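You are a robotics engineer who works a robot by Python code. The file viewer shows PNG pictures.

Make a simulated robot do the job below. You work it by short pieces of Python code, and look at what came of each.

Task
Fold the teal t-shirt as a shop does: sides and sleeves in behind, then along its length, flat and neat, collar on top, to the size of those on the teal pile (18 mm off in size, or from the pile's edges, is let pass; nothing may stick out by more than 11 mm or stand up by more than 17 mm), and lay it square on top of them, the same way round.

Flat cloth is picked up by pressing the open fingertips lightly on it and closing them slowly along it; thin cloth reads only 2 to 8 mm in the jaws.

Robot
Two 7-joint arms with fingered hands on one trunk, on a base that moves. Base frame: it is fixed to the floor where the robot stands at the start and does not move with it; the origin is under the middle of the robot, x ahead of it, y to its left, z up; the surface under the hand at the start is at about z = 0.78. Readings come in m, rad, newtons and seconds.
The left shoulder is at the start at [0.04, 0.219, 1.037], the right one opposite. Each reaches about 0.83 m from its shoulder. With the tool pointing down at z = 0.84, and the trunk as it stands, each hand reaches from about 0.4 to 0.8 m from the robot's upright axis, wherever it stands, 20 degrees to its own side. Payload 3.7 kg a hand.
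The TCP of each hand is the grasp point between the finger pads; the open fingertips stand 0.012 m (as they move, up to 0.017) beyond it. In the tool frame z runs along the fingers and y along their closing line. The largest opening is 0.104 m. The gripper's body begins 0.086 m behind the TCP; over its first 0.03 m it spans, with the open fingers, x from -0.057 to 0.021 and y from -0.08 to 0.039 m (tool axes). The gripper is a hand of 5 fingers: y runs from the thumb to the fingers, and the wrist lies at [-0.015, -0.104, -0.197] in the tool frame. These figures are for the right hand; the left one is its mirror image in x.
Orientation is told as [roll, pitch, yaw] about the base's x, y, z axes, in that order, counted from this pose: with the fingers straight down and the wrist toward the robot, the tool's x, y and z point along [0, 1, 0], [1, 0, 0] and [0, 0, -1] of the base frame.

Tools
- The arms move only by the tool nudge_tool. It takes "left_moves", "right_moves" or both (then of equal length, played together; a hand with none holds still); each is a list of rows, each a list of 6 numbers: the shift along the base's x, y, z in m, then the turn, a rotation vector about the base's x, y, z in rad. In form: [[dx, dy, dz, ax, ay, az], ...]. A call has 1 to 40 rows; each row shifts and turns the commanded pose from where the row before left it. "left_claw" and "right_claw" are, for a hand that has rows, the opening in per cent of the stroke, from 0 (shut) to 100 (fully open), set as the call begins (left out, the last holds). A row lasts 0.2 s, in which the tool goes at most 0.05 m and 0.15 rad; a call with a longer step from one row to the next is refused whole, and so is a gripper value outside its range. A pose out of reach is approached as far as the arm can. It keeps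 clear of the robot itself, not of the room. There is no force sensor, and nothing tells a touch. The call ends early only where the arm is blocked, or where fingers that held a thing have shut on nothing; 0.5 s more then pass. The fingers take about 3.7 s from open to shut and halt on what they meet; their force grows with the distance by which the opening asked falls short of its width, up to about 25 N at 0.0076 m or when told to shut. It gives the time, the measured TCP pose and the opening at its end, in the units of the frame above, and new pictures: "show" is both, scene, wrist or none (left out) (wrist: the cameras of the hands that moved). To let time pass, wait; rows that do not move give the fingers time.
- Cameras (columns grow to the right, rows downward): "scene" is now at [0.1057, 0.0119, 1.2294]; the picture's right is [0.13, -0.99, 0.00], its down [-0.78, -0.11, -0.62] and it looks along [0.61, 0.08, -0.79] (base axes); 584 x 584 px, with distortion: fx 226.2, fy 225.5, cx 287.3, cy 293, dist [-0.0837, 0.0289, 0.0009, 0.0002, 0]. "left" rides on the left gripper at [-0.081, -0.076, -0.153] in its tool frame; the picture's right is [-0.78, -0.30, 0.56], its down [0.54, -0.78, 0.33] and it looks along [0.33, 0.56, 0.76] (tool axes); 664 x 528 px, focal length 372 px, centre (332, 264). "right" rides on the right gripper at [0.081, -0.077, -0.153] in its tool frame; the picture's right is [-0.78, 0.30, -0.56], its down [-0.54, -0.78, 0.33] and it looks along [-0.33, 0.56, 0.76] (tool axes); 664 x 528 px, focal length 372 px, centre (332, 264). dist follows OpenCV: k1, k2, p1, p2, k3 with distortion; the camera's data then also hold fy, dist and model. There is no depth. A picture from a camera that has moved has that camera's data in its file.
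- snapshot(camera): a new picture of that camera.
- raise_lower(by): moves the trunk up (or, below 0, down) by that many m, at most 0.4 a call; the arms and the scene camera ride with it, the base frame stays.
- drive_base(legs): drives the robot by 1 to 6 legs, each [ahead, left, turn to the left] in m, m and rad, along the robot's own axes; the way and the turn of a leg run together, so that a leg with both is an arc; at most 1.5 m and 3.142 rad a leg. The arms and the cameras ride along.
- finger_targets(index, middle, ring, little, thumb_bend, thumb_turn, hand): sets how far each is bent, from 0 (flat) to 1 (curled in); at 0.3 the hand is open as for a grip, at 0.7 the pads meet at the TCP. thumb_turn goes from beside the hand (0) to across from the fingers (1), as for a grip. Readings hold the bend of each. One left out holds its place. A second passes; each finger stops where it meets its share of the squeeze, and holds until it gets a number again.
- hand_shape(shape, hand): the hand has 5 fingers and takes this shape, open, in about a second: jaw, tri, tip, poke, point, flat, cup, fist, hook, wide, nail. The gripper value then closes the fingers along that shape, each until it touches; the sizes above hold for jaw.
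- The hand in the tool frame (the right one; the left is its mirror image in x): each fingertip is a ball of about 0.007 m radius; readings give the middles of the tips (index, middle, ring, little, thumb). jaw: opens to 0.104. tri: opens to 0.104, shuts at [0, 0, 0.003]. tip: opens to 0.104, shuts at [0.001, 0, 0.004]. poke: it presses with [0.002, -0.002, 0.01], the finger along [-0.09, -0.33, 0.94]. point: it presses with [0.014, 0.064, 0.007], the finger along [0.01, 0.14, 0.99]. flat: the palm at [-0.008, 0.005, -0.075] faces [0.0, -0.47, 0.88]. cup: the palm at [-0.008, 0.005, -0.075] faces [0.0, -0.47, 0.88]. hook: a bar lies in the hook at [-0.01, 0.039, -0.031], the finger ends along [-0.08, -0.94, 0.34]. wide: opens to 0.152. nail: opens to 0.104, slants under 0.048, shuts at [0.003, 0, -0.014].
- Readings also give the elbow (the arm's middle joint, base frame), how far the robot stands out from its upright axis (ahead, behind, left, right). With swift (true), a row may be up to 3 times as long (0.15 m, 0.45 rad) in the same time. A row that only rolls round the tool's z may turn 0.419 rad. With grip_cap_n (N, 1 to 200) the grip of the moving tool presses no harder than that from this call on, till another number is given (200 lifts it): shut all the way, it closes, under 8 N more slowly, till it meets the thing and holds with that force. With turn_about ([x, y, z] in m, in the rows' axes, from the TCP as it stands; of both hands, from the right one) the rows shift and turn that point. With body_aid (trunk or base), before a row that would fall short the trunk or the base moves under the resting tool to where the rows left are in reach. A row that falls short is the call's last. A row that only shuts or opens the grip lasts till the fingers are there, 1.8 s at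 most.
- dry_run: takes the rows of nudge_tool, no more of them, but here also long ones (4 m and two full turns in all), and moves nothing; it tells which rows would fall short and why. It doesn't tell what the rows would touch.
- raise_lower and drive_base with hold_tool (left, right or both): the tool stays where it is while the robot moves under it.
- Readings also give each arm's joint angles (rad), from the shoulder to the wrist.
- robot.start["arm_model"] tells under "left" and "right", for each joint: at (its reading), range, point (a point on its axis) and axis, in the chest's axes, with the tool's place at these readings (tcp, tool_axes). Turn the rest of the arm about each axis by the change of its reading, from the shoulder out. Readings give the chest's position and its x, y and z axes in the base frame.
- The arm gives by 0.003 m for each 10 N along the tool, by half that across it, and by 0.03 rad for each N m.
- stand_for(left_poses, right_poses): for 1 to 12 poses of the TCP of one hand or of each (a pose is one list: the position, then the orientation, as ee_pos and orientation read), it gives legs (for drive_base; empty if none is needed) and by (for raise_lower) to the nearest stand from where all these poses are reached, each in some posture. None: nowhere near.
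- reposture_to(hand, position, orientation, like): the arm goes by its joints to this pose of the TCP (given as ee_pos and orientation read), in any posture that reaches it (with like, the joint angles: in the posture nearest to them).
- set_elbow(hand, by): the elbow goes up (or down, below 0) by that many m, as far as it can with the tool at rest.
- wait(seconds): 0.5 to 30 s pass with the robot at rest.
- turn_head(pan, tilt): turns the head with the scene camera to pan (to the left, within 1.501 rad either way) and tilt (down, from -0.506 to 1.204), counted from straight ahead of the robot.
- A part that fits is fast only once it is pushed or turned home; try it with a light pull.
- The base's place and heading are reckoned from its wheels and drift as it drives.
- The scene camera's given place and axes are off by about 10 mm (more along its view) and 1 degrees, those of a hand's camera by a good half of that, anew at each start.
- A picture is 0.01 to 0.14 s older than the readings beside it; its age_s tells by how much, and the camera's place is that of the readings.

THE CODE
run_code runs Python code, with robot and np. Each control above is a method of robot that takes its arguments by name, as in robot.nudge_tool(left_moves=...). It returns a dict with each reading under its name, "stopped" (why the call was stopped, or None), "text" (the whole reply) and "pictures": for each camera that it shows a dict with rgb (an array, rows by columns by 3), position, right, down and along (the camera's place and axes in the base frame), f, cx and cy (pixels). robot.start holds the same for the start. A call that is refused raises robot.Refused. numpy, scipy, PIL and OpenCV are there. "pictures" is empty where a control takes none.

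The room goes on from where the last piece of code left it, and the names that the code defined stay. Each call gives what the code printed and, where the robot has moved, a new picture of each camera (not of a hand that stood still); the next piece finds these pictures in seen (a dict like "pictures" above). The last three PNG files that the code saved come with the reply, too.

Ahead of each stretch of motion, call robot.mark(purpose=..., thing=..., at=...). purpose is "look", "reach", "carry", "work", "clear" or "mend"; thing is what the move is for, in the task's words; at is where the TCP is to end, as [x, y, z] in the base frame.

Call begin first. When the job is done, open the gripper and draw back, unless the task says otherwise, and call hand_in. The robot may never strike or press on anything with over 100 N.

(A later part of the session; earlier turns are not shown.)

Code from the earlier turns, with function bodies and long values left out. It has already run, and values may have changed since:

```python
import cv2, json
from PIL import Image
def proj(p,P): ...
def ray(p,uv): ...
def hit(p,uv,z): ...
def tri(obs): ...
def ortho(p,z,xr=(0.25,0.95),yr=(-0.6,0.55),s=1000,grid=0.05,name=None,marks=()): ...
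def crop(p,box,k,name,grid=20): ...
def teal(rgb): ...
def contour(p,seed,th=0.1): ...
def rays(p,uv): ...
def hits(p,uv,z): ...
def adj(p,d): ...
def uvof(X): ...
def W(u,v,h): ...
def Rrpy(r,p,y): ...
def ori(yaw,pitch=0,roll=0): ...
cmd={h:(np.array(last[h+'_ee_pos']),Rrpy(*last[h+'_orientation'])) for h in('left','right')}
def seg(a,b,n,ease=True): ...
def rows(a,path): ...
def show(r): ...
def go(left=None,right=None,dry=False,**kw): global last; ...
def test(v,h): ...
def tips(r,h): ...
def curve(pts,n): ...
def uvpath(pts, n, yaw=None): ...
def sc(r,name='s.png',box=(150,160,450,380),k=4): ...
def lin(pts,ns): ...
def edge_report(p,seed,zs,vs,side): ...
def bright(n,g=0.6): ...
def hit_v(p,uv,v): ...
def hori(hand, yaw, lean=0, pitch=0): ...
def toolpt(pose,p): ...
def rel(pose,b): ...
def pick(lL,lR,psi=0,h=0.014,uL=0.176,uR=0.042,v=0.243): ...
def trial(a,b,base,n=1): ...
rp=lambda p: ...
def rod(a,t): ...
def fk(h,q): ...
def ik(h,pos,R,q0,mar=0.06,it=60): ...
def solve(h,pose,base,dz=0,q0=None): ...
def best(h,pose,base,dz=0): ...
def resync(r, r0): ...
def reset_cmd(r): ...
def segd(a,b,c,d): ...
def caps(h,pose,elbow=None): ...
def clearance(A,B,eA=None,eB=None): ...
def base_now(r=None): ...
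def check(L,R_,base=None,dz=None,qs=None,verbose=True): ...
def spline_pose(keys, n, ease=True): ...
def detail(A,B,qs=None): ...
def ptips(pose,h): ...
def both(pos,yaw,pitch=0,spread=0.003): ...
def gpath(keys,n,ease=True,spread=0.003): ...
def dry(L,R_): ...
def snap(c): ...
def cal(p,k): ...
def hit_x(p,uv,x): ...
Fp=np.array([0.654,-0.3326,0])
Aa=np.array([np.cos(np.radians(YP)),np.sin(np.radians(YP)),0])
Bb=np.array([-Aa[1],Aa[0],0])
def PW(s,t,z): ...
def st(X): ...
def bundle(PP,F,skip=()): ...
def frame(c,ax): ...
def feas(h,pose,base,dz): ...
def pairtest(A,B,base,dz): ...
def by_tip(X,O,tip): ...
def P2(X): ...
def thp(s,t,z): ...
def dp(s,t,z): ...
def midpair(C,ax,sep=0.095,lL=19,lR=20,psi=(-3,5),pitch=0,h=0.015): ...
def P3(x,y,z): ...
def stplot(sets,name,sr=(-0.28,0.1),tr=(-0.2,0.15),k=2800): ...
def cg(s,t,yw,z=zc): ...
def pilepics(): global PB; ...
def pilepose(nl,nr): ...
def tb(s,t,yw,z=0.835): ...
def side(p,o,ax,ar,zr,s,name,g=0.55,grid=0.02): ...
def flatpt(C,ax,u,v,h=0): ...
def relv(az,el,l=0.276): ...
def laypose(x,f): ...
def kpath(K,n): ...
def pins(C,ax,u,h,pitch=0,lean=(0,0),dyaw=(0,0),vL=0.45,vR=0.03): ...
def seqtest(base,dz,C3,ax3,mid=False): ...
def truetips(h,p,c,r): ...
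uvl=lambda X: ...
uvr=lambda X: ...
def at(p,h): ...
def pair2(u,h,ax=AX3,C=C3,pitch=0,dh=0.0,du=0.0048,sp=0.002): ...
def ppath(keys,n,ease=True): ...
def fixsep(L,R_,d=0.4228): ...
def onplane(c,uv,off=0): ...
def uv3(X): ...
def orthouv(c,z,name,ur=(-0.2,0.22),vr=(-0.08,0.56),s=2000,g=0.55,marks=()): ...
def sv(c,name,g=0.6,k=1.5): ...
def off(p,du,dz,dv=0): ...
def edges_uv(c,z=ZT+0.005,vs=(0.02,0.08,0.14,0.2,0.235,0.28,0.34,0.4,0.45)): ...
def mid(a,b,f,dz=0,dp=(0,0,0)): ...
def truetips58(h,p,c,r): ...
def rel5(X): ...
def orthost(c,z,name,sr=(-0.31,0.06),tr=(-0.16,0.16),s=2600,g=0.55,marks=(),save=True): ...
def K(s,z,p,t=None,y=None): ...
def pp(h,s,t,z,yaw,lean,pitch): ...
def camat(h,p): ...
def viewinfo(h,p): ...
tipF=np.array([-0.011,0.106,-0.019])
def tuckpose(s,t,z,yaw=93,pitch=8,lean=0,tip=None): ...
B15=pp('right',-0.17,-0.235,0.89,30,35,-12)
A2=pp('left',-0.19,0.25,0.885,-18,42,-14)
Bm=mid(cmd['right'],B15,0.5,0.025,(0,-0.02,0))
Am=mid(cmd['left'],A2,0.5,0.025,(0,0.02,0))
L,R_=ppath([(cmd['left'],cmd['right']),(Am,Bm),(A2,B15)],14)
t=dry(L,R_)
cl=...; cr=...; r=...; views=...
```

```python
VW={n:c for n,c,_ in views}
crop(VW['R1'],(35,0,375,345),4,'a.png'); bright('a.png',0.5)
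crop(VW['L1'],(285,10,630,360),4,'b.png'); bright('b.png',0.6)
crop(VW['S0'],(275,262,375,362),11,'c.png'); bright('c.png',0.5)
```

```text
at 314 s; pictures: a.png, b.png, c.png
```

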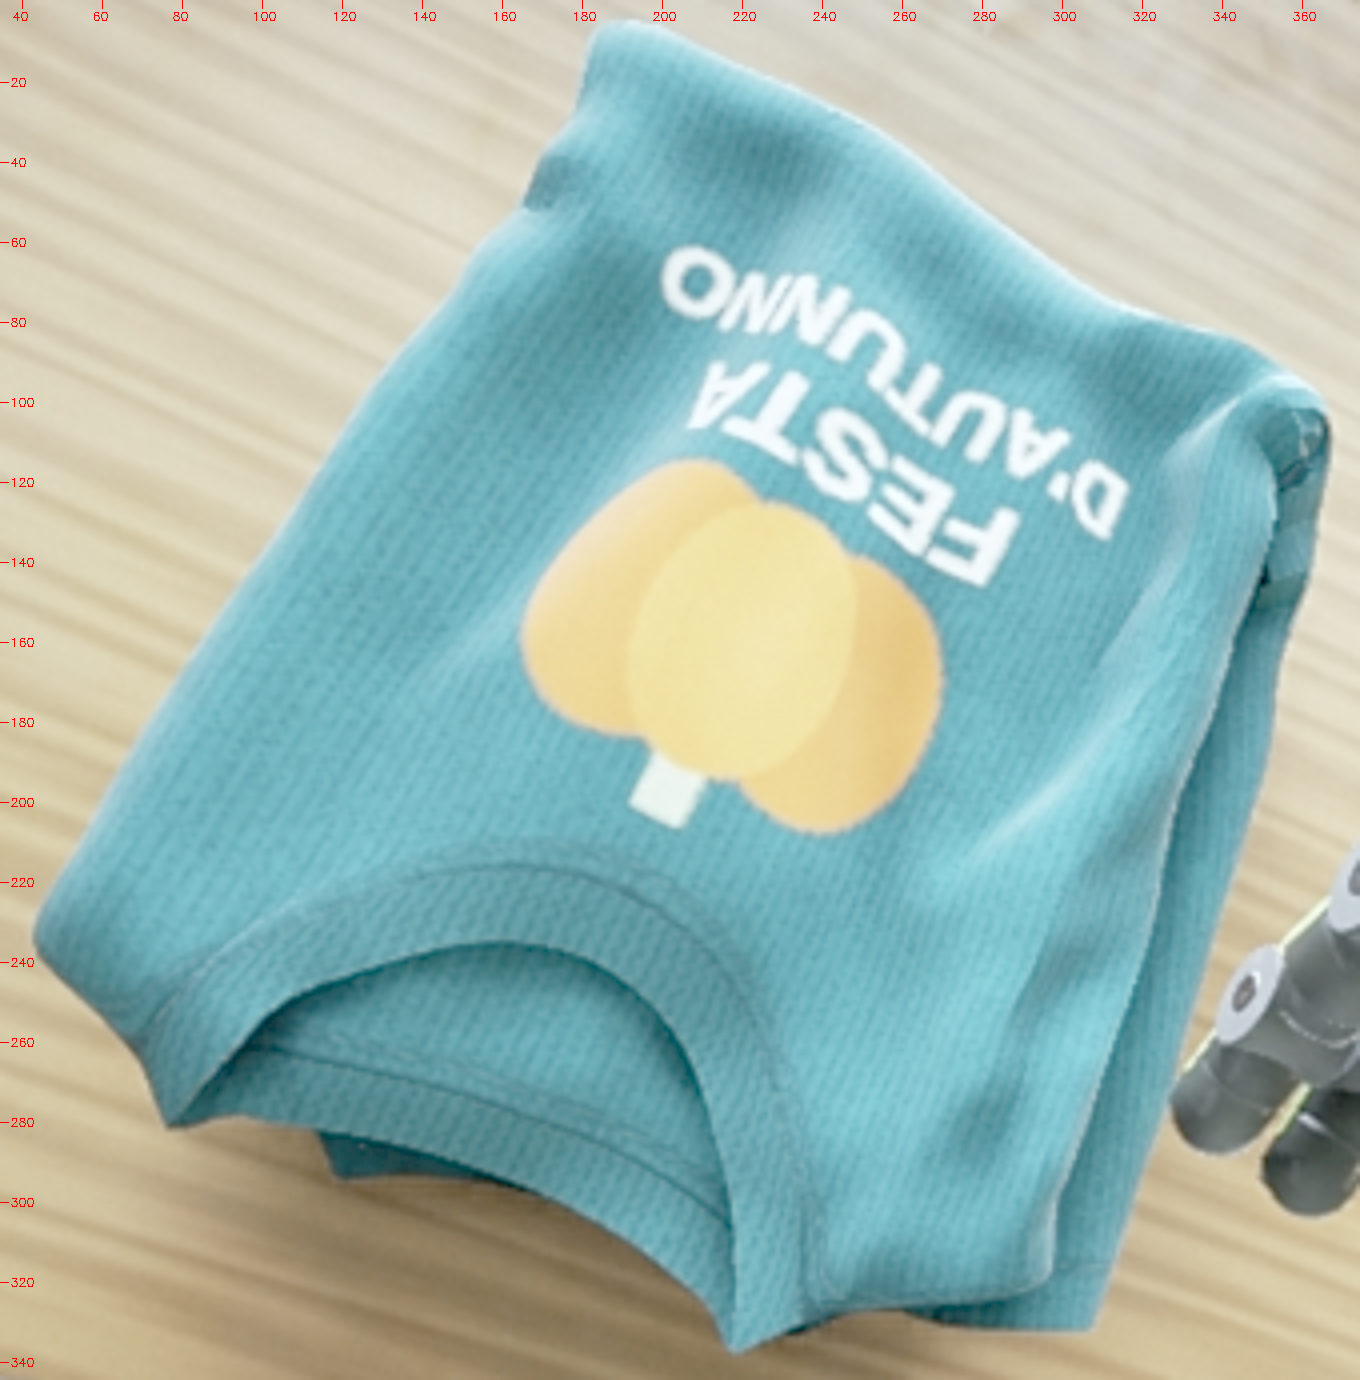

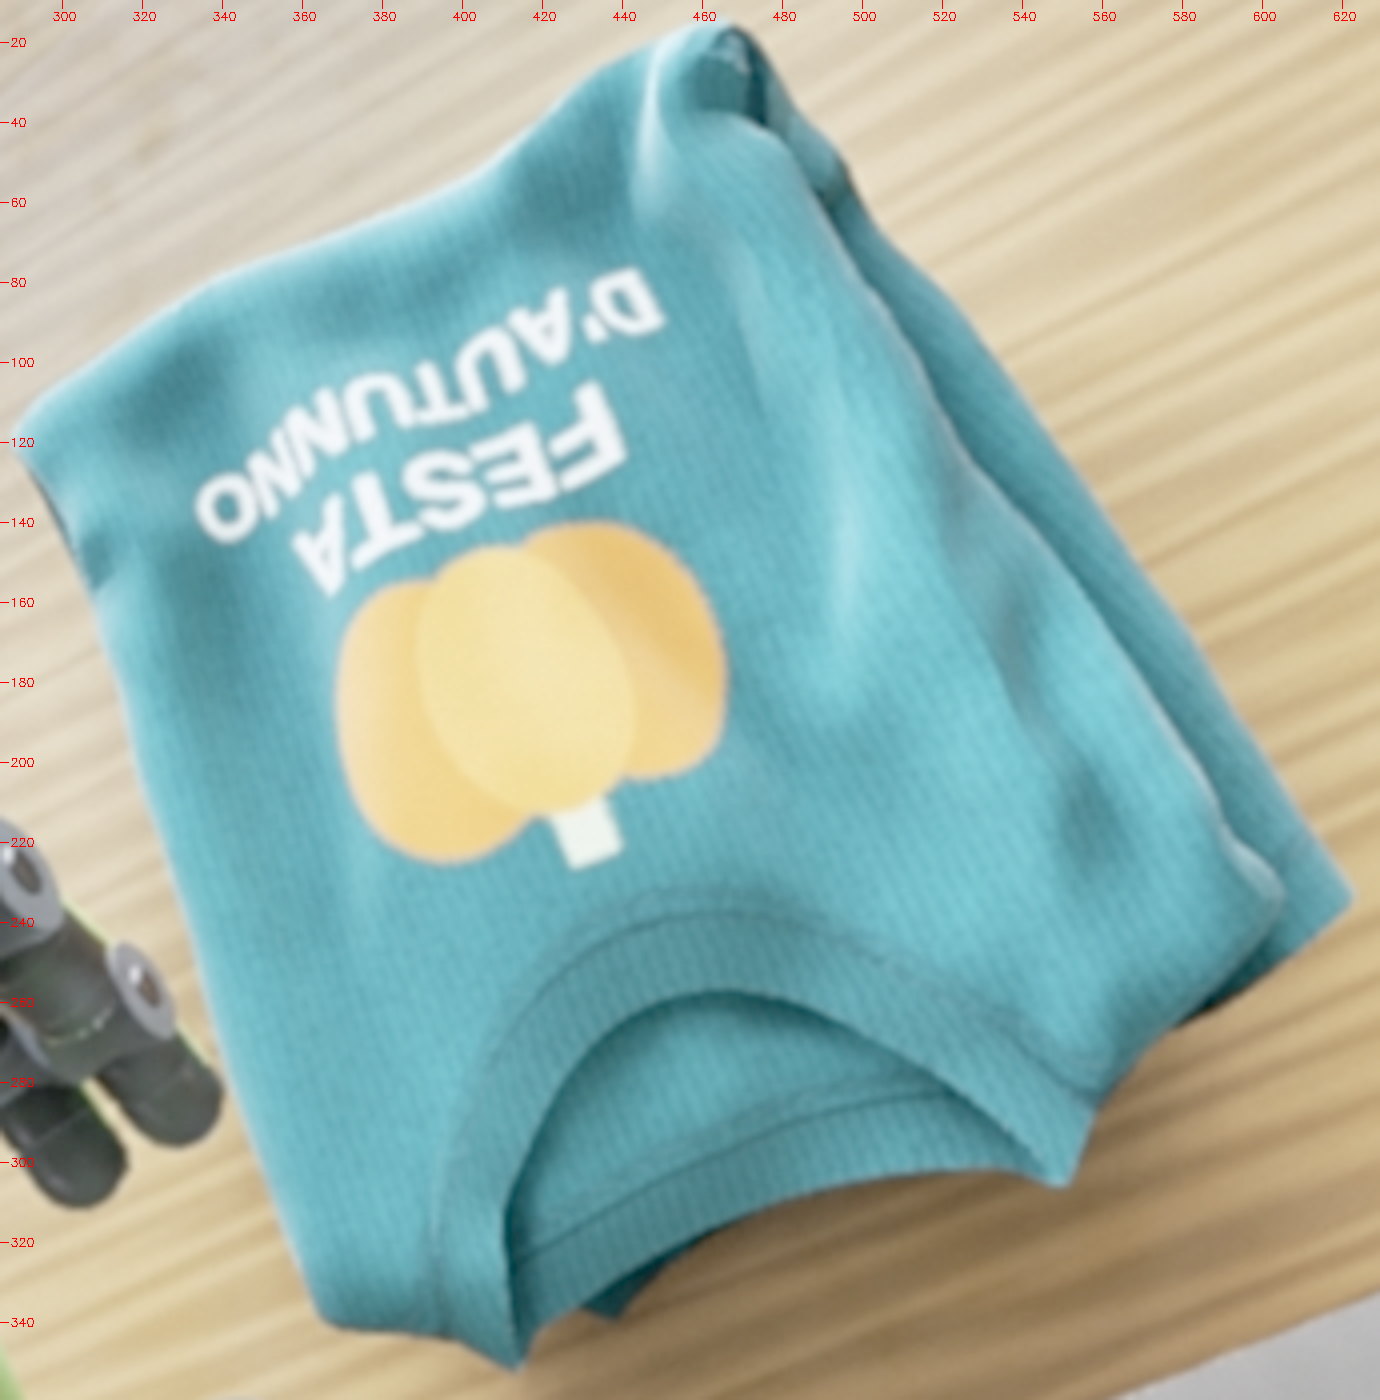

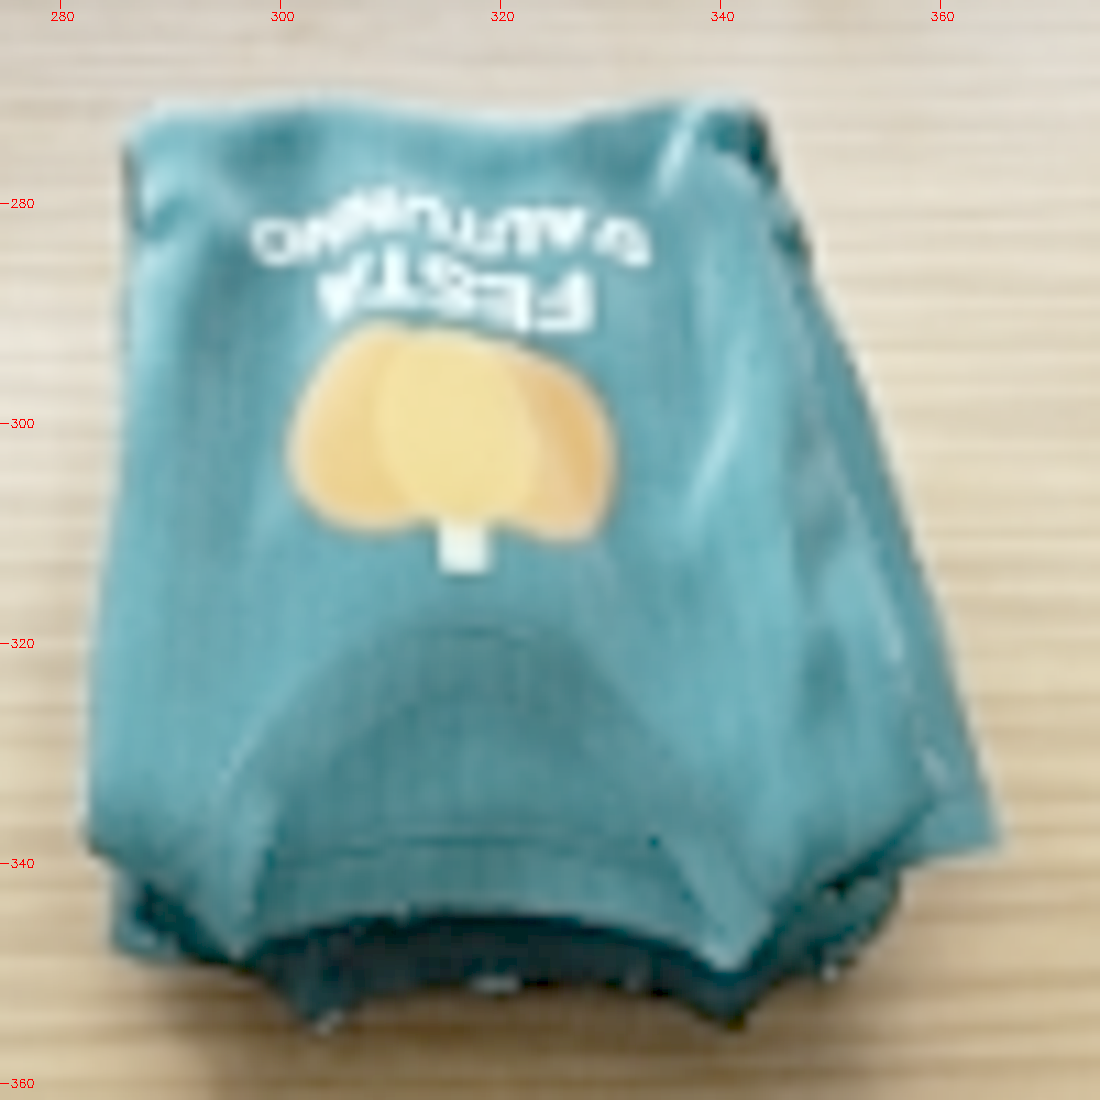

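```python
F={'RN':{'R1':(218.75,338.25),'L1':(551.5,306.5),'R2':(52.75,281.25),'L2':(621.25,233.25),'scene':(341.3,349.9)},
'LN':{'R1':(77,282),'L1':(414,352),'L2':(565.75,283.75),'scene':(296,348.5)},
'HR':{'R1':(308.25,332.25),'L1':(623,234.5),'R2':(162,324.75),'scene':(365.7,338.6)},
'SR':{'R1':(297,320.25),'R2':(149.5,281.5)},
'SL':{'R1':(42.75,235.75),'L1':(365.75,340),'L2':(510.75,283.5),'scene':(282,337.4)},
'stemL':{'R1':(191.5,200.75),'L1':(427.75,227),'R2':(131.25,167),'L2':(499,190.25),'scene':(314.5,313.6)},
'stemR':{'R1':(205,206.5),'L1':(440.5,222.25),'R2':(136.5,172.75),'L2':(502.5,186.75),'scene':(319.2,313.6)},
'F':{'R1':(282,146.5),'L1':(441.25,124.5),'R2':(238.25,160.75),'scene':(328.6,291.7)},
'Dn':{'R1':(312.5,134.5),'L1':(450.75,90.75),'R2':(273.75,165.75)},
'Df':{'R1':(317,120.25),'L1':(444,76.5),'R2':(284.5,160.25)},
'A':{'R1':(208.75,106.5),'L1':(366.25,158.25),'L2':(413.25,170)},
'O':{'R1':(208.75,70),'L1':(340.75,137),'scene':(299,283.5)},
'T':{'R1':(233.25,92.5),'L1':(375.75,131.25),'R2':(217,126.25)},
'nL':{'R1':(224.5,125),'L1':(392,154.5),'R2':(196.25,134)},
'nR':{'R1':(247.75,138.5),'L1':(414.5,145.75),'R2':(210,147.75)}}
PP={'scene':VW['S0'],'R1':VW['R1'],'L1':VW['L1'],'R2':VW['R2'],'L2':VW['L2']}
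BC,sol=bundle(PP,F)
print(sol.cost,(sol.x[:30].reshape(5,6)*1000).round(1))
X3={}
for n in F:
    X,e=tri([(BC[k],uv) for k,uv in F[n].items()]); X3[n]=X; print(n,st(X).round(4),X[2].round(4),(np.array(e)*1000).round(1))
cand={'R':[(36.25,226.5),(32.75,254.5),(54,267.5),(85.25,294),(88.25,320),(103.25,334)],'L':[(557.5,310.5),(539,321.75),(600.75,258.25),(587.75,272.5)]}
for a in cand['R']:
    for b in cand['L']:
        X,e=tri([(BC['R2'],a),(BC['L2'],b)])
        if e[0]<0.0025: print(a,b,st(X).round(4),X[2].round(4),np.round(e[0],4))
X,e=tri([(BC['R1'],(118.25,294)),(BC['L1'],(438.25,339.5)),(BC['L2'],(557.5,310.5))]); print('pile LN',st(X).round(4),X[2],e)
```

```text
17.603902267056633 [[-1.2  0.3  0.2 -1.   1.5  3. ]
 [-1.3  1.   1.7 -1.4  1.1  8.3]
 [ 2.6 -2.3  0.2  1.5 -2.5 -4. ]
 [-0.8  1.3 -0.6 -0.8 -0.1 -4.6]
 [ 0.7 -0.4 -1.4  2.3  0.7 -1.4]]
RN [-0.2477 -0.0459] 0.8498 [0.9 0.  0.4 0.7 1.1]
LN [-0.2442  0.0684] 0.8526 [0.7 0.6 0.6 0.9]
HR [-0.2152 -0.1189] 0.8396 [0.8 1.  0.9 1.6]
SR [-0.2085 -0.1006] 0.86 [1. 1.]
SL [-0.2191  0.1031] 0.8569 [1.4 0.9 1.1 2.6]
stemL [-0.154   0.0162] 0.874 [0.4 0.7 0.7 0.9 1.3]
stemR [-0.1539  0.0052] 0.8736 [0.6 0.1 0.8 1.2 1.4]
F [-0.0776 -0.0298] 0.8712 [0.3 0.9 0.4 1.2]
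Dn [-0.0513 -0.0492] 0.8651 [0.5 0.3 0.4]
Df [-0.037  -0.0487] 0.8658 [0.5 0.5 0.4]
A [-0.0741  0.0378] 0.8704 [0.8 0.9 0.3]
O [-0.0397  0.0525] 0.8618 [0.4 0.2 0.6]
T [-0.0602  0.0223] 0.882 [1.1 0.8 0.3]
nL [-0.0873  0.0177] 0.8831 [0.8 0.5 0.4]
nR [-0.0867 -0.0019] 0.8768 [0.4 0.5 0.2]
(32.75, 254.5) (557.5, 310.5) [-0.2449  0.0463] 0.8119 0.0012
(32.75, 254.5) (539, 321.75) [-0.2416  0.0602] 0.8029 0.0013
(32.75, 254.5) (600.75, 258.25) [-0.2474 -0.0015] 0.8445 0.0008
(32.75, 254.5) (587.75, 272.5) [-0.2464  0.0121] 0.8353 0.0006
(54, 267.5) (539, 321.75) [-0.2369  0.0458] 0.7912 0.0013
(88.25, 320) (557.5, 310.5) [-0.2392 -0.0107] 0.7686 0.0001
(88.25, 320) (600.75, 258.25) [-0.2431 -0.057 ] 0.8138 0.0002
(88.25, 320) (587.75, 272.5) [-0.2416 -0.0441] 0.8012 0.0005
(103.25, 334) (557.5, 310.5) [-0.237  -0.0244] 0.7583 0.0007
(103.25, 334) (539, 321.75) [-0.2324 -0.0106] 0.7441 0.0024
(103.25, 334) (600.75, 258.25) [-0.2414 -0.0699] 0.8067 0.0003
(103.25, 334) (587.75, 272.5) [-0.2397 -0.0573] 0.7933 0.0
pile LN [-0.2449  0.0475] 0.8126850482310859 [0.0010357326343836057, 0.000994159662121811, 0.001265396719201393]
at 314 s; pictures: none, as the robot has not moved
```

```python
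def warp(c,img,Z,ss,ts):
    Ss,Tt=np.meshgrid(ss,ts,indexing='ij'); P=np.r_[Fp[:2],0]+Ss[...,None]*Aa+Tt[...,None]*Bb; P[...,2]=Z
    q=proj(c,P).astype(np.float32); H,W=img.shape[:2]
    return cv2.remap(img,q[...,0],q[...,1],cv2.INTER_CUBIC),(q[...,0]>1)&(q[...,0]<W-2)&(q[...,1]>1)&(q[...,1]<H-2)
def lum(c): return np.log(c['rgb'].astype(np.float32)[...,1:].mean(-1)+8)
def mvs(cams,pairs,zs,sr=(-0.27,0.03),tr=(-0.14,0.13),res=0.0007,win=7):
    ss=np.arange(sr[1],sr[0],-res); ts=np.arange(tr[1],tr[0],-res); I={k:lum(c) for k,c in cams.items()}; vol=[]
    for z in zs:
        Wd={}
        for k,c in cams.items():
            w,ok=warp(c,I[k],z,ss,ts); w=cv2.GaussianBlur(w,(0,0),0.9)-cv2.GaussianBlur(w,(0,0),3.0)
            w=w/np.sqrt(cv2.GaussianBlur(w*w,(0,0),4)+1e-6); Wd[k]=w*ok
        vol.append(sum(cv2.GaussianBlur(Wd[a]*Wd[b],(0,0),win) for a,b in pairs)/len(pairs))
    return np.array(vol),ss,ts
def hplot(Z,ss,ts,name,conf=None,lo=0.84,hi=0.895,k=2):
    im=cv2.applyColorMap(np.clip((Z-lo)/(hi-lo)*255,0,255).astype(np.uint8),cv2.COLORMAP_TURBO)[...,::-1].copy()
    if conf is not None: im=(im*np.clip(conf,0.15,1)[...,None]).astype(np.uint8)
    im=cv2.resize(im,None,fx=k,fy=k,interpolation=cv2.INTER_NEAREST)
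    for s in np.arange(-0.24,0.02,0.02):
        for t in np.arange(-0.11,0.11,0.02):
            i=np.argmin(abs(ss-s)); j=np.argmin(abs(ts-t)); cv2.putText(im,'%d'%round((Z[i,j]-0.843)*1000),(j*k-8,i*k+4),0,0.42,(255,255,255),1)
    for s in np.arange(-0.24,0.02,0.04): cv2.putText(im,'%.2f'%s,(0,np.argmin(abs(ss-s))*k),0,0.4,(255,255,0),1)
    for t in np.arange(-0.11,0.11,0.04): cv2.putText(im,'%.2f'%t,(np.argmin(abs(ts-t))*k-14,10),0,0.4,(255,255,0),1)
    Image.fromarray(im).save(name)
zs=np.arange(0.836,0.898,0.001)
vol,ss,ts=mvs({k:BC[k] for k in('R1','L1','R2','L2')},[('R1','L1'),('R1','R2'),('L1','L2'),('L1','R2'),('R1','L2')],zs)
Z=zs[vol.argmax(0)]; hplot(Z,ss,ts,'a.png',vol.max(0)/0.3)
vol2,ss,ts=mvs({k:BC[k] for k in('R1','L1')},[('R1','L1')],zs)
Z2=zs[vol2.argmax(0)]; hplot(Z2,ss,ts,'b.png',vol2.max(0)/0.5)
```

```text
at 314 s; pictures: a.png, b.png
```

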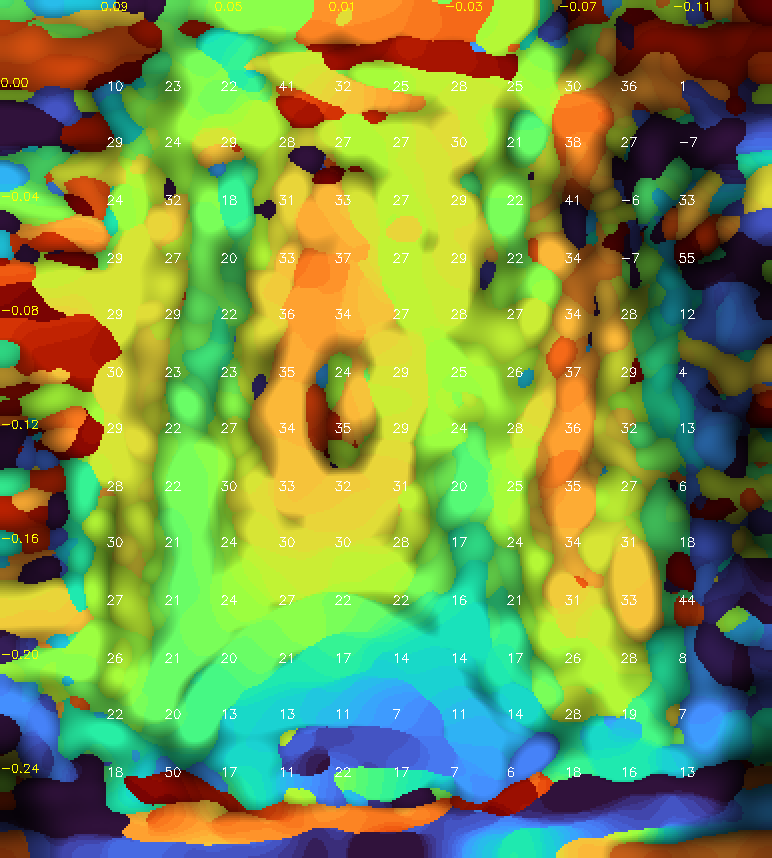

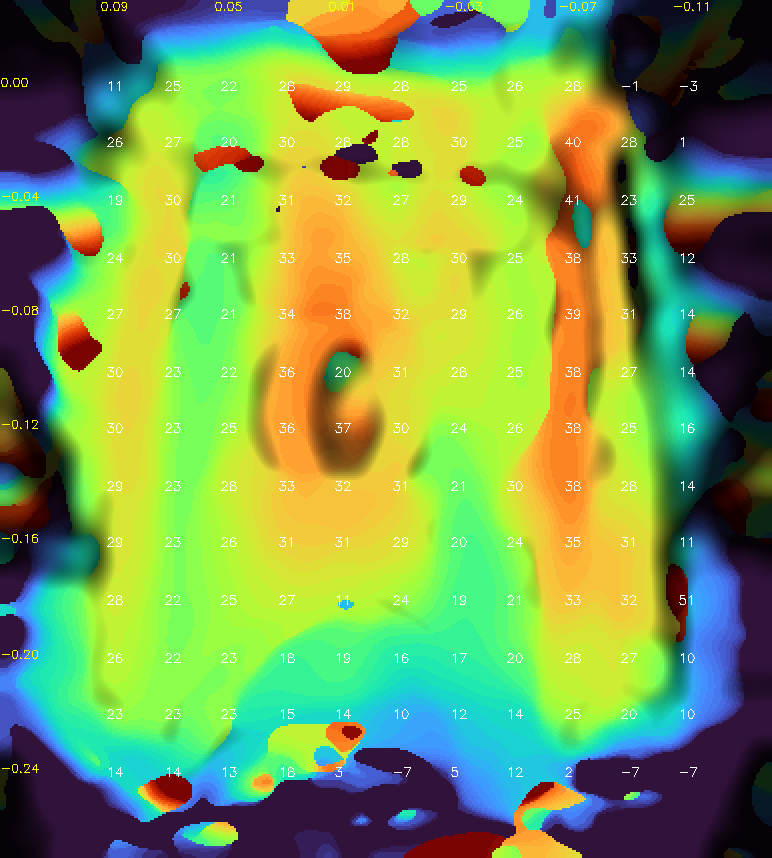

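```python
def curve3(ca,pa,cb,pb,zr=(0.78,0.90)):
    pb=np.array(pb,float); D=np.concatenate([np.linspace(a,b,40) for a,b in zip(pb[:-1],pb[1:])]); out=[]
    for uv in pa:
        zs_=np.arange(zr[0],zr[1],0.0003); X=np.array([hit(ca,uv,z) for z in (zr[0],zr[1])]); Xs=X[0]+(X[1]-X[0])*((zs_-zr[0])/(zr[1]-zr[0]))[:,None]
        d=np.linalg.norm(proj(cb,Xs)[:,None]-D[None],axis=-1).min(1); i=d.argmin(); out.append(np.r_[st(Xs[i]),Xs[i][2],d[i]])
    return np.array(out).round(4)
hemR=curve3(BC['R1'],[(308.25,332.25),(327,265),(340,225),(351.5,190),(356,160),(363,135),(367,110)],BC['R2'],[(162,325),(200,295),(222,275),(240,258),(270,235),(300,210),(325,188),(334,160),(333,148)])
colR=curve3(BC['R1'],[(297,320),(299,295),(312,262),(322,230),(329,195),(340,170),(350,140),(354,120)],BC['R2'],[(149.5,281.5),(165,267),(176,256),(215,233),(255,213),(280,193),(300,175),(312,161),(322,155)])
print(hemR); print(colR)
for z in (0.846,0.85,0.854): print('flap corner',z,st(hit(BC['R2'],(104,288),z)).round(4),' hem L',st(hit(BC['L2'],(492.5,287),z)).round(4))
# left edges: collar half from the top view L1 against the side view L2
colL=curve3(BC['L1'],[(365,338),(352,305),(337,265),(323,215),(313,178),(307,160),(299,138),(288.5,118)],BC['L2'],[(510.75,283.5),(497,278),(475,265),(450,247),(425,227),(395,208),(370,198),(355,188),(345,178),(330,175),(321,168)])
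print(colL)
for nm,px,z in[('p3 R corner',(152,351.25),0.783),('p2 R corner',(140.75,337),0.803),('p3 far R',(338,228),0.79),('p1 far R',(341,192),0.832)]: print(nm,st(hit(BC['R2'],px,z)).round(4))
for nm,px,z in[('p1 L shoulder',(490.75,304.5),0.838),('p3 L corner',(481,338),0.783),('p1 far L',(328,187),0.838)]: print(nm,st(hit(BC['L2'],px,z)).round(4))
```

```text
[[-0.2154 -0.1186  0.8376  0.4142]
 [-0.1513 -0.1106  0.8436  0.1467]
 [-0.1116 -0.1073  0.8475  0.0686]
 [-0.0766 -0.1043  0.852   0.4909]
 [-0.0466 -0.0977  0.8514  0.19  ]
 [-0.0242 -0.0936  0.8592  0.1271]
 [-0.0083 -0.086   0.8733  0.1124]]
[[-0.2093 -0.1003  0.8598  3.2655]
 [-0.1888 -0.0937  0.8601  0.1316]
 [-0.1581 -0.093   0.8634  0.1726]
 [-0.1274 -0.0909  0.8616  0.4398]
 [-0.0938 -0.0851  0.8592  0.1204]
 [-0.0699 -0.0849  0.8655  0.0819]
 [-0.0428 -0.082   0.8727  0.1739]
 [-0.0246 -0.0782  0.8748  0.096 ]]
flap corner 0.846 [-0.2272 -0.0705]  hem L [-0.2091  0.1048]
flap corner 0.85 [-0.228 -0.075]  hem L [-0.2107  0.1098]
flap corner 0.854 [-0.2287 -0.0795]  hem L [-0.2122  0.1148]
[[-0.2178  0.1027  0.855   0.1322]
 [-0.1867  0.1027  0.8547  0.2248]
 [-0.1487  0.1009  0.8598  0.1881]
 [-0.1004  0.0956  0.8604  0.2675]
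 [-0.0609  0.0922  0.8556  0.1804]
 [-0.0423  0.0907  0.8574  0.1187]
 [-0.0177  0.0899  0.8574  0.0154]
 [ 0.0059  0.0919  0.8589  0.5891]]
p3 R corner [-0.2209 -0.0897]
p2 R corner [-0.2234 -0.0882]
p3 far R [-0.0023 -0.095 ]
p1 far R [ 0.0027 -0.0904]
p1 L shoulder [-0.2153  0.1134]
p3 L corner [-0.2129  0.094 ]
p1 far L [-0.002   0.0874]
at 314 s; pictures: none, as the robot has not moved
```

```python
robot.mark(purpose='mend',thing='teal t-shirt (lower right edge)',at=[float(x) for x in tuckpose(-0.19,-0.15,0.862,93,-15)[0]])
r=robot.hand_shape(shape='flat',hand='right'); last=r; show(r); print(r['right_fingertips'])
TF=np.array(r['right_fingertips'])
for pit in(-10,-15,-20):
    B2=tuckpose(-0.19,-0.15,0.862,93,pit,tip=TF[1]); X=np.array([toolpt(B2,x) for x in TF]); print(pit,st(X).round(3).tolist(),X[:,2].round(3))
    Bm=mid(cmd['right'],B2,0.5,0.01,(0,-0.015,0)); R_=spline_pose([(0,cmd['right']),(1,Bm),(2,B2)],14)
    rr=robot.dry_run(right_moves=rows(cmd['right'],R_)); print(rr['text'][:200].split('\n')[0]); viewinfo('right',B2)
    print(np.round([max(st(np.array([toolpt(p,x) for x in TF]))[:,1]) for p in R_],3))
```

```text
t 314.4 stopped None
left [ 0.4411 -0.0998  0.8856] err mm [-1.   1.   0.6] rot [-0.001 -0.003  0.   ] gap 0.0328 bend [0.57, 0.57, 0.95, 0.96, 0.58, 1.0]
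right [ 0.5046 -0.5802  0.891 ] err mm [-1.4  1.8  1. ] rot [-0.002 -0.001 -0.006] gap 0.096 bend [0.05, 0.0, 0.06, 0.14, 0.33, 0.12]
[[0.0122, 0.091, -0.0195], [-0.0101, 0.1059, -0.0175], [-0.0328, 0.091, -0.0179], [-0.0552, 0.067, -0.0281], [0.0441, 0.0554, -0.0476]]
-10 [[-0.213, -0.164], [-0.19, -0.15], [-0.168, -0.166], [-0.146, -0.192], [-0.246, -0.203]] [0.861 0.862 0.86  0.866 0.883]
every row is in reach
right [-0.289 -0.35 ] 0.964 [[521.0, 159.0], [560.0, 278.0], [374.0, 10.0], [345.0, 98.0]]
[-0.2   -0.199 -0.198 -0.197 -0.194 -0.191 -0.184 -0.177 -0.171 -0.165
 -0.16  -0.156 -0.153 -0.15 ]
-15 [[-0.213, -0.164], [-0.19, -0.15], [-0.168, -0.165], [-0.146, -0.192], [-0.246, -0.204]] [0.86  0.862 0.859 0.862 0.878]
every row is in reach
right [-0.289 -0.358] 0.946 [[506.0, 170.0], [554.0, 281.0], [361.0, 29.0], [342.0, 102.0]]
[-0.2   -0.199 -0.198 -0.197 -0.195 -0.191 -0.185 -0.178 -0.172 -0.166
 -0.161 -0.157 -0.153 -0.15 ]
-20 [[-0.213, -0.164], [-0.19, -0.15], [-0.168, -0.165], [-0.146, -0.192], [-0.246, -0.206]] [0.859 0.862 0.857 0.859 0.873]
every row is in reach
right [-0.289 -0.365] 0.927 [[491.0, 182.0], [549.0, 284.0], [347.0, 46.0], [338.0, 106.0]]
[-0.2   -0.2   -0.198 -0.197 -0.195 -0.191 -0.185 -0.179 -0.173 -0.167
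 -0.162 -0.157 -0.153 -0.15 ]
at 314 s; pictures: scene, right
```

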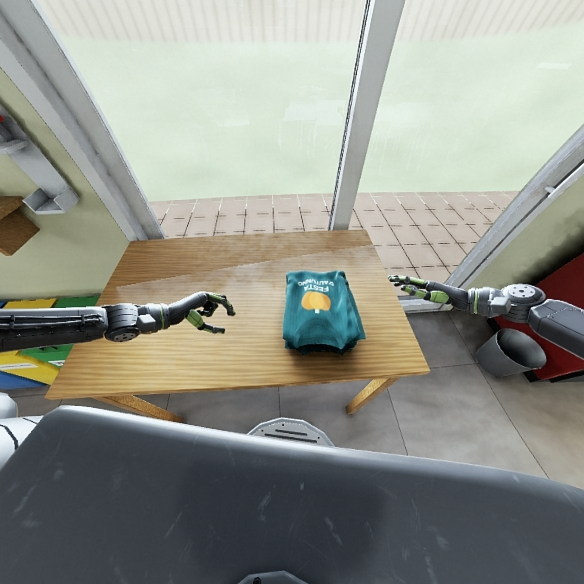

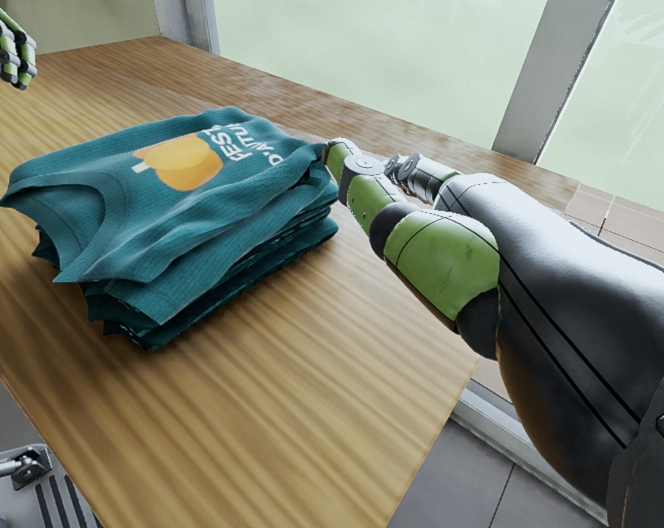

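```python
r=robot.finger_targets(index=0.0,middle=0.02,ring=0.9,little=0.9,thumb_bend=0.62,thumb_turn=1.0,hand='right'); last=r; show(r); print(r['right_fingertips'])
TF=np.array(r['right_fingertips'])
from scipy.optimize import least_squares
def two(pit):
    def f(x):
        O=hori('right',x[0],x[1],pit); X=np.array([toolpt((np.zeros(3),O),p) for p in TF[:2]]); d=X[0]-X[1]
        return [1000*(d@Bb),1000*d[2]]
    return least_squares(f,[70,0]).x
for pit in(-8,-12,-16):
    y,l=two(pit); B2=tuckpose(-0.178,-0.14,0.87,y,pit,l,tip=TF[1]); X=np.array([toolpt(B2,x) for x in TF]); print(pit,y.round(1),l.round(1),st(X).round(3).tolist(),X[:,2].round(3)); viewinfo('right',B2)
```

```text
t 315.7 stopped None
left [ 0.4411 -0.0998  0.8857] err mm [-1.   1.   0.7] rot [-0.001 -0.003  0.   ] gap 0.0328 bend [0.57, 0.57, 0.95, 0.96, 0.58, 1.0]
right [ 0.5045 -0.5803  0.8909] err mm [-1.5  1.7  0.9] rot [-0.002 -0.001 -0.006] gap 0.0848 bend [0.0, 0.0, 0.41, 0.49, 0.82, 0.26]
[[0.0127, 0.0962, -0.0255], [-0.0113, 0.1063, -0.0189], [-0.0314, 0.0445, 0.0024], [-0.0577, 0.0305, -0.01], [0.0702, 0.0155, -0.0327]]
-8 72.9 -12.1 [[-0.205, -0.14], [-0.178, -0.14], [-0.178, -0.204], [-0.163, -0.228], [-0.288, -0.191]] [0.87  0.87  0.845 0.86  0.854]
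right [-0.362 -0.277] 0.955 [[452.0, 90.0], [490.0, 231.0], [308.0, -100.0], [321.0, 95.0]]
-12 72.6 -10.4 [[-0.205, -0.14], [-0.178, -0.14], [-0.178, -0.202], [-0.163, -0.227], [-0.288, -0.19]] [0.87  0.87  0.84  0.854 0.85 ]
right [-0.362 -0.283] 0.945 [[439.0, 99.0], [487.0, 232.0], [292.0, -79.0], [318.0, 98.0]]
-16 72.2 -8.7 [[-0.205, -0.14], [-0.178, -0.14], [-0.178, -0.199], [-0.163, -0.225], [-0.288, -0.188]] [0.87  0.87  0.836 0.847 0.846]
right [-0.362 -0.289] 0.933 [[426.0, 109.0], [485.0, 234.0], [278.0, -59.0], [316.0, 102.0]]
at 316 s; pictures: scene, right
```

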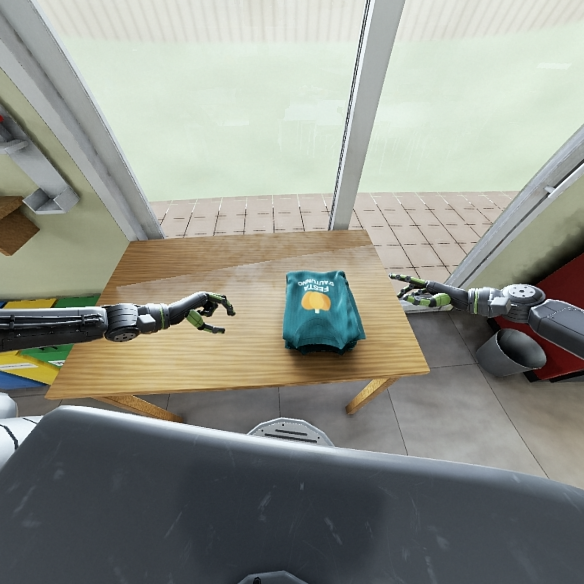

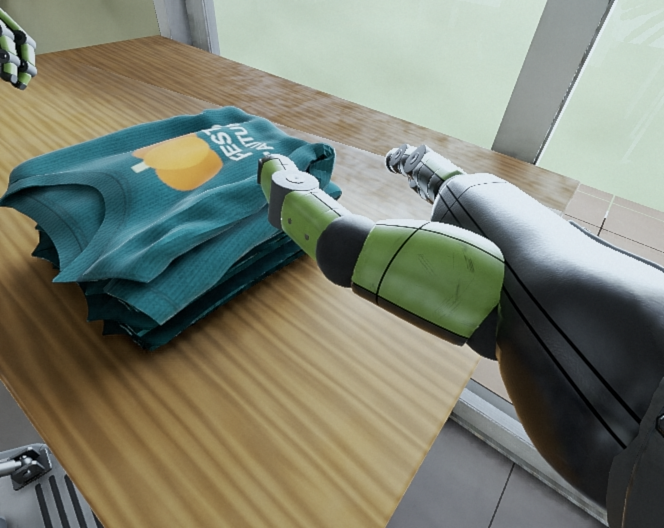

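```python
B2=tuckpose(-0.178,-0.135,0.866,72.6,-12,-10.4,tip=TF[1])
Bm=mid(cmd['right'],B2,0.5,0.012,(0,-0.015,0)); R_=spline_pose([(0,cmd['right']),(1,Bm),(2,B2)],14)
rr=robot.dry_run(right_moves=rows(cmd['right'],R_)); t=rr['text'].split('\n')[0]; print(t[:200])
print(np.round([max(st(np.array([toolpt(p,x) for x in TF]))[:,1]) for p in R_],3)); print(np.round([min(np.array([toolpt(p,x) for x in list(TF)+[[0,-0.02,0.004]]])[:,2]) for p in R_],3))
if 'every row' in t:
    r=go(None,R_); print(r['right_fingertips']); T=tips(r,'right'); print(st(T).round(4).tolist(),T[:,2].round(4))
    cs=snap('scene'); cl=snap('left'); cr=snap('right')
    crop(cr,(280,60,560,300),4,'a.png'); bright('a.png',0.5)
    crop(cs,(330,290,420,370),12,'b.png'); bright('b.png',0.5)
    crop(cl,(520,110,664,240),7,'c.png'); bright('c.png',0.55)
```

```text
every row is in reach
[-0.2   -0.199 -0.197 -0.193 -0.189 -0.184 -0.179 -0.173 -0.166 -0.159
 -0.152 -0.145 -0.139 -0.135]
[0.873 0.874 0.875 0.874 0.869 0.865 0.86  0.854 0.847 0.84  0.833 0.826
 0.82  0.816]
t 319.6 stopped None
left [ 0.4408 -0.0997  0.8858] err mm [-1.3  1.1  0.8] rot [-0.001 -0.003  0.001] gap 0.0328 bend [0.57, 0.57, 0.95, 0.96, 0.58, 1.0]
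right [ 0.4505 -0.5757  0.8246] err mm [-1.3  0.3  0.9] rot [0.    0.002 0.   ] gap 0.1032 bend [0.0, 0.02, 0.9, 0.91, 0.62, 1.0]
[[0.0127, 0.0962, -0.0255], [-0.0112, 0.1043, -0.0171], [-0.0243, -0.018, -0.0429], [-0.0385, -0.0172, -0.0495], [-0.0001, -0.0185, 0.003]]
[[-0.2061, -0.1346], [-0.1796, -0.1361], [-0.2202, -0.2551], [-0.2088, -0.261], [-0.2308, -0.24]] [0.8669 0.8647 0.8664 0.8754 0.8179]
at 320 s; pictures: scene, right, a.png, b.png, c.png
```

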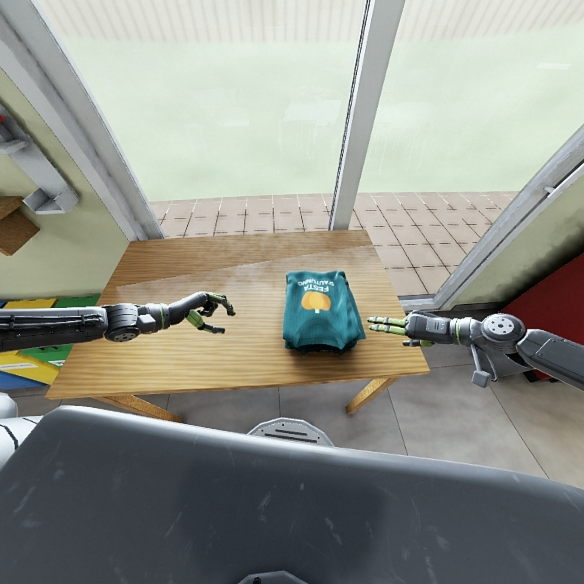

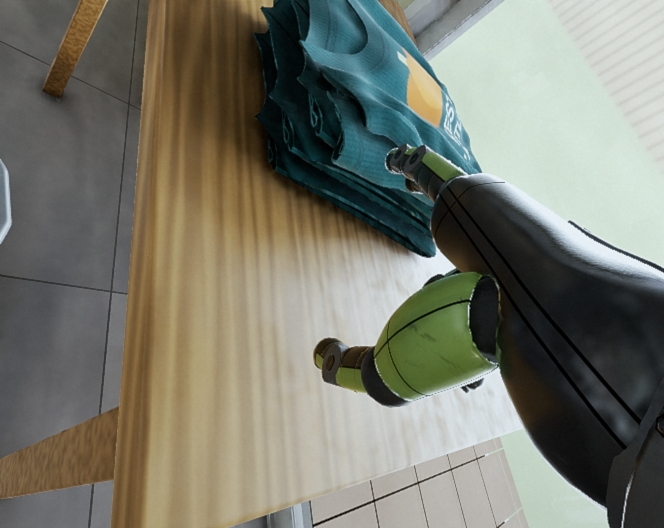

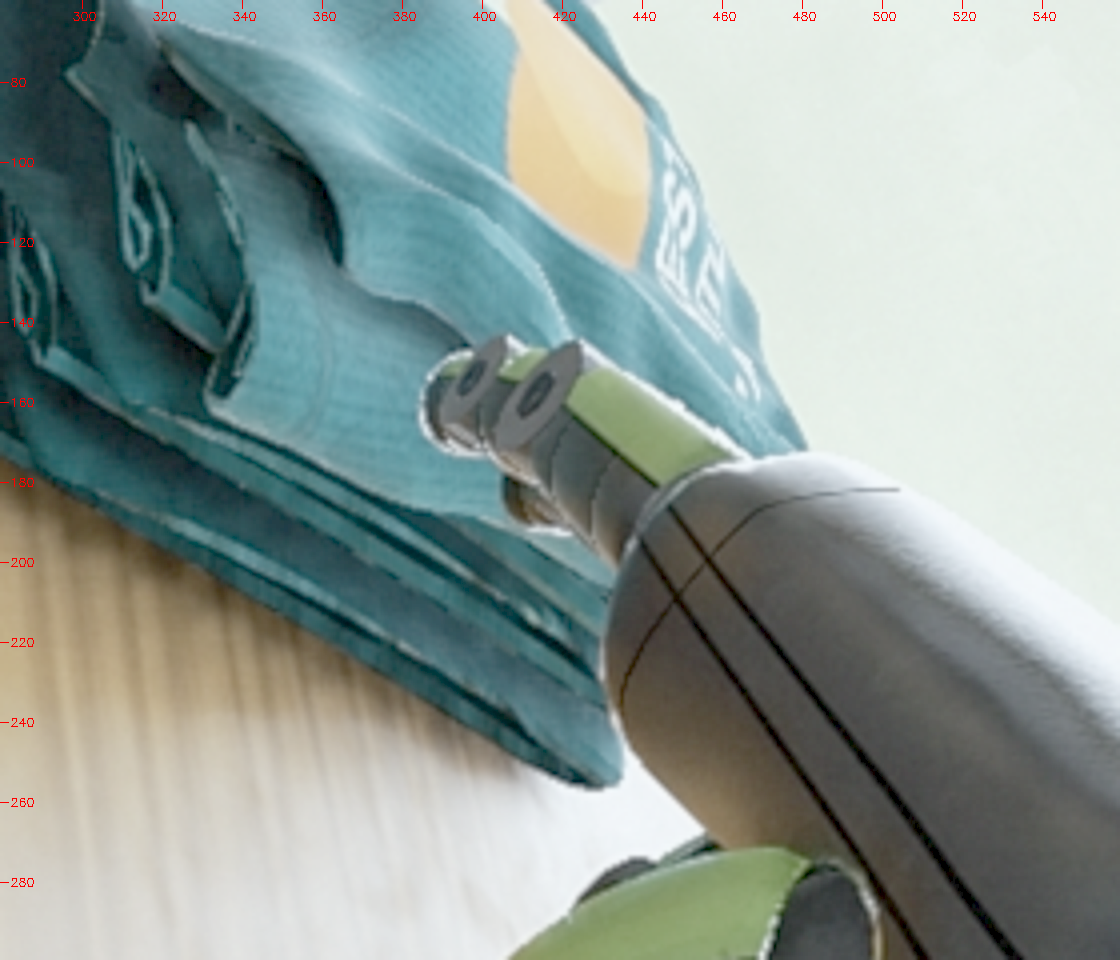

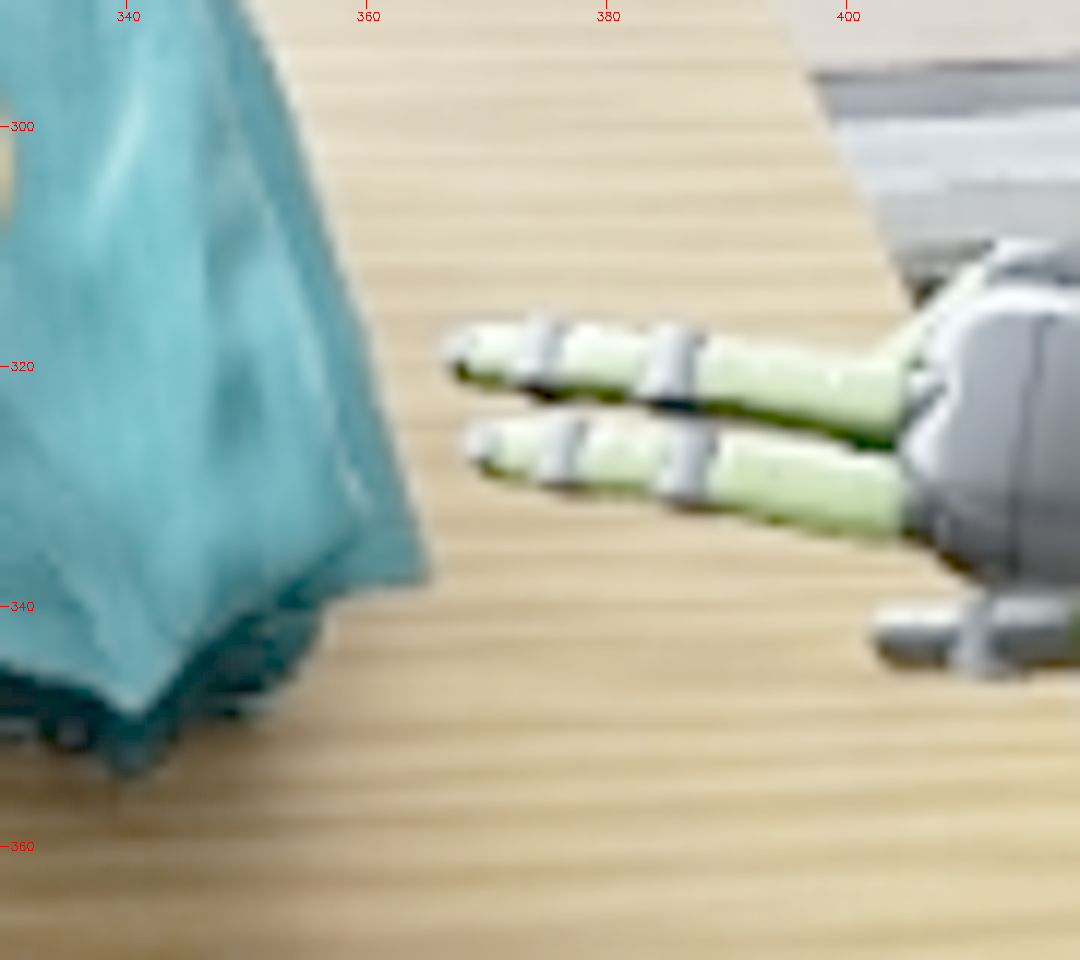

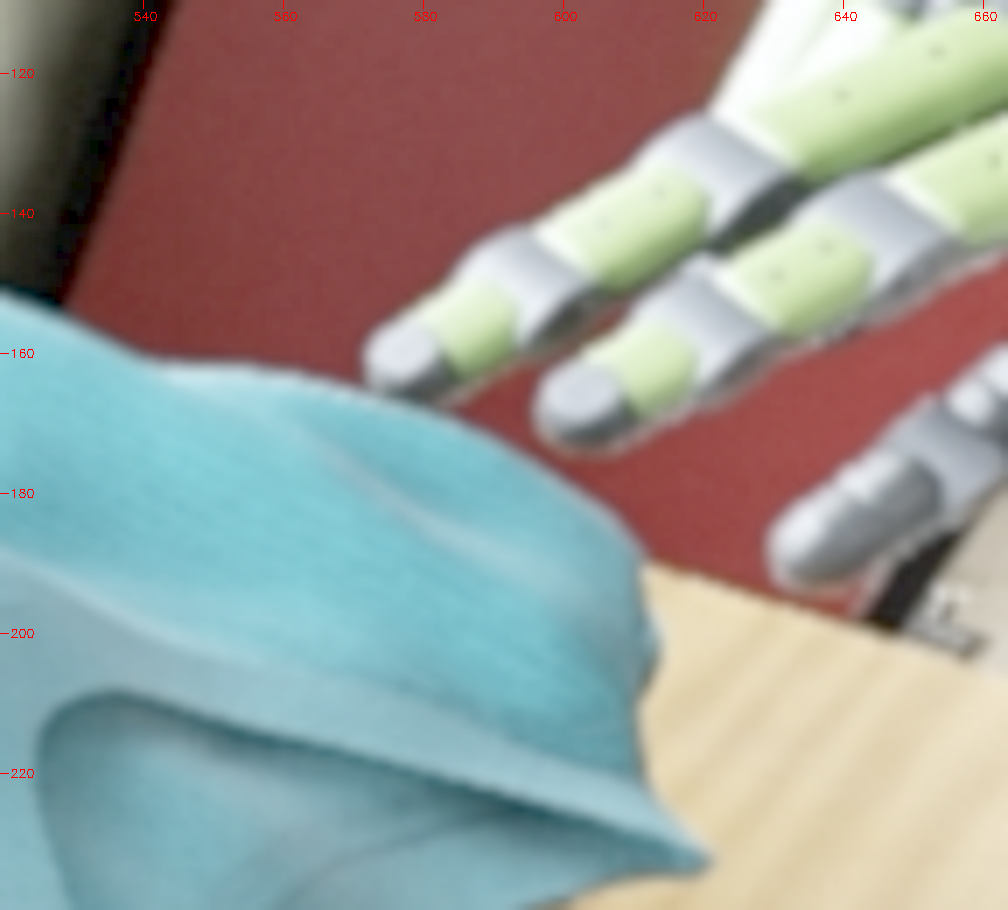

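```python
def carry(cnew,rawold,calold):
    # apply the bundle's correction of an unmoved camera to its new picture
    q=dict(calold); q['rgb']=cnew['rgb']; q['position']=calold['position']+(cnew['position']-rawold['position']); return q
RAW={n:c for n,_,c in views}
Sx=carry(cs,RAW['S0'],BC['scene']); Lx=carry(cl,RAW['L2'],BC['L2']); Rx=cal(cr,'right')
print('reproj RN in L, scene',proj(Lx,X3['RN']).round(1),proj(Sx,X3['RN']).round(1),proj(Sx,X3['HR']).round(1))
for n in('HR','SR','RN','stemR','F'): print(n,proj(Rx,X3[n]).round(1))
for nm,a,b,c in(('index',(603,167.5),(370.5,326.5),(398,160)),('middle',(578,160.5),(369,319),(418,179))):
    X,e=tri([(Lx,a),(Sx,b)]); print(nm,st(X).round(4),X[2].round(4),np.round(e,4))
    X,e=tri([(Lx,a),(Sx,b),(Rx,c)]); print(nm,st(X).round(4),X[2].round(4),np.round(e,4))
crop(cr,(245,0,485,260),4,'a.png'); bright('a.png',0.45)
```

```text
reproj RN in L, scene [621.1 234.3] [341.3 348. ] [365.7 337.8]
HR [348.8 167.3]
SR [376.5 131.7]
RN [311.4  46.6]
stemR [406.2  63.3]
F [455.8 141.2]
index [-0.1966 -0.1267] 0.871 [0.0016 0.0016]
index [-0.1983 -0.1254] 0.8694 [0.004  0.0016 0.0051]
middle [-0.1717 -0.1289] 0.869 [0.0022 0.0022]
middle [-0.1738 -0.1264] 0.8683 [0.0044 0.0022 0.0051]
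at 320 s; pictures: a.png
```

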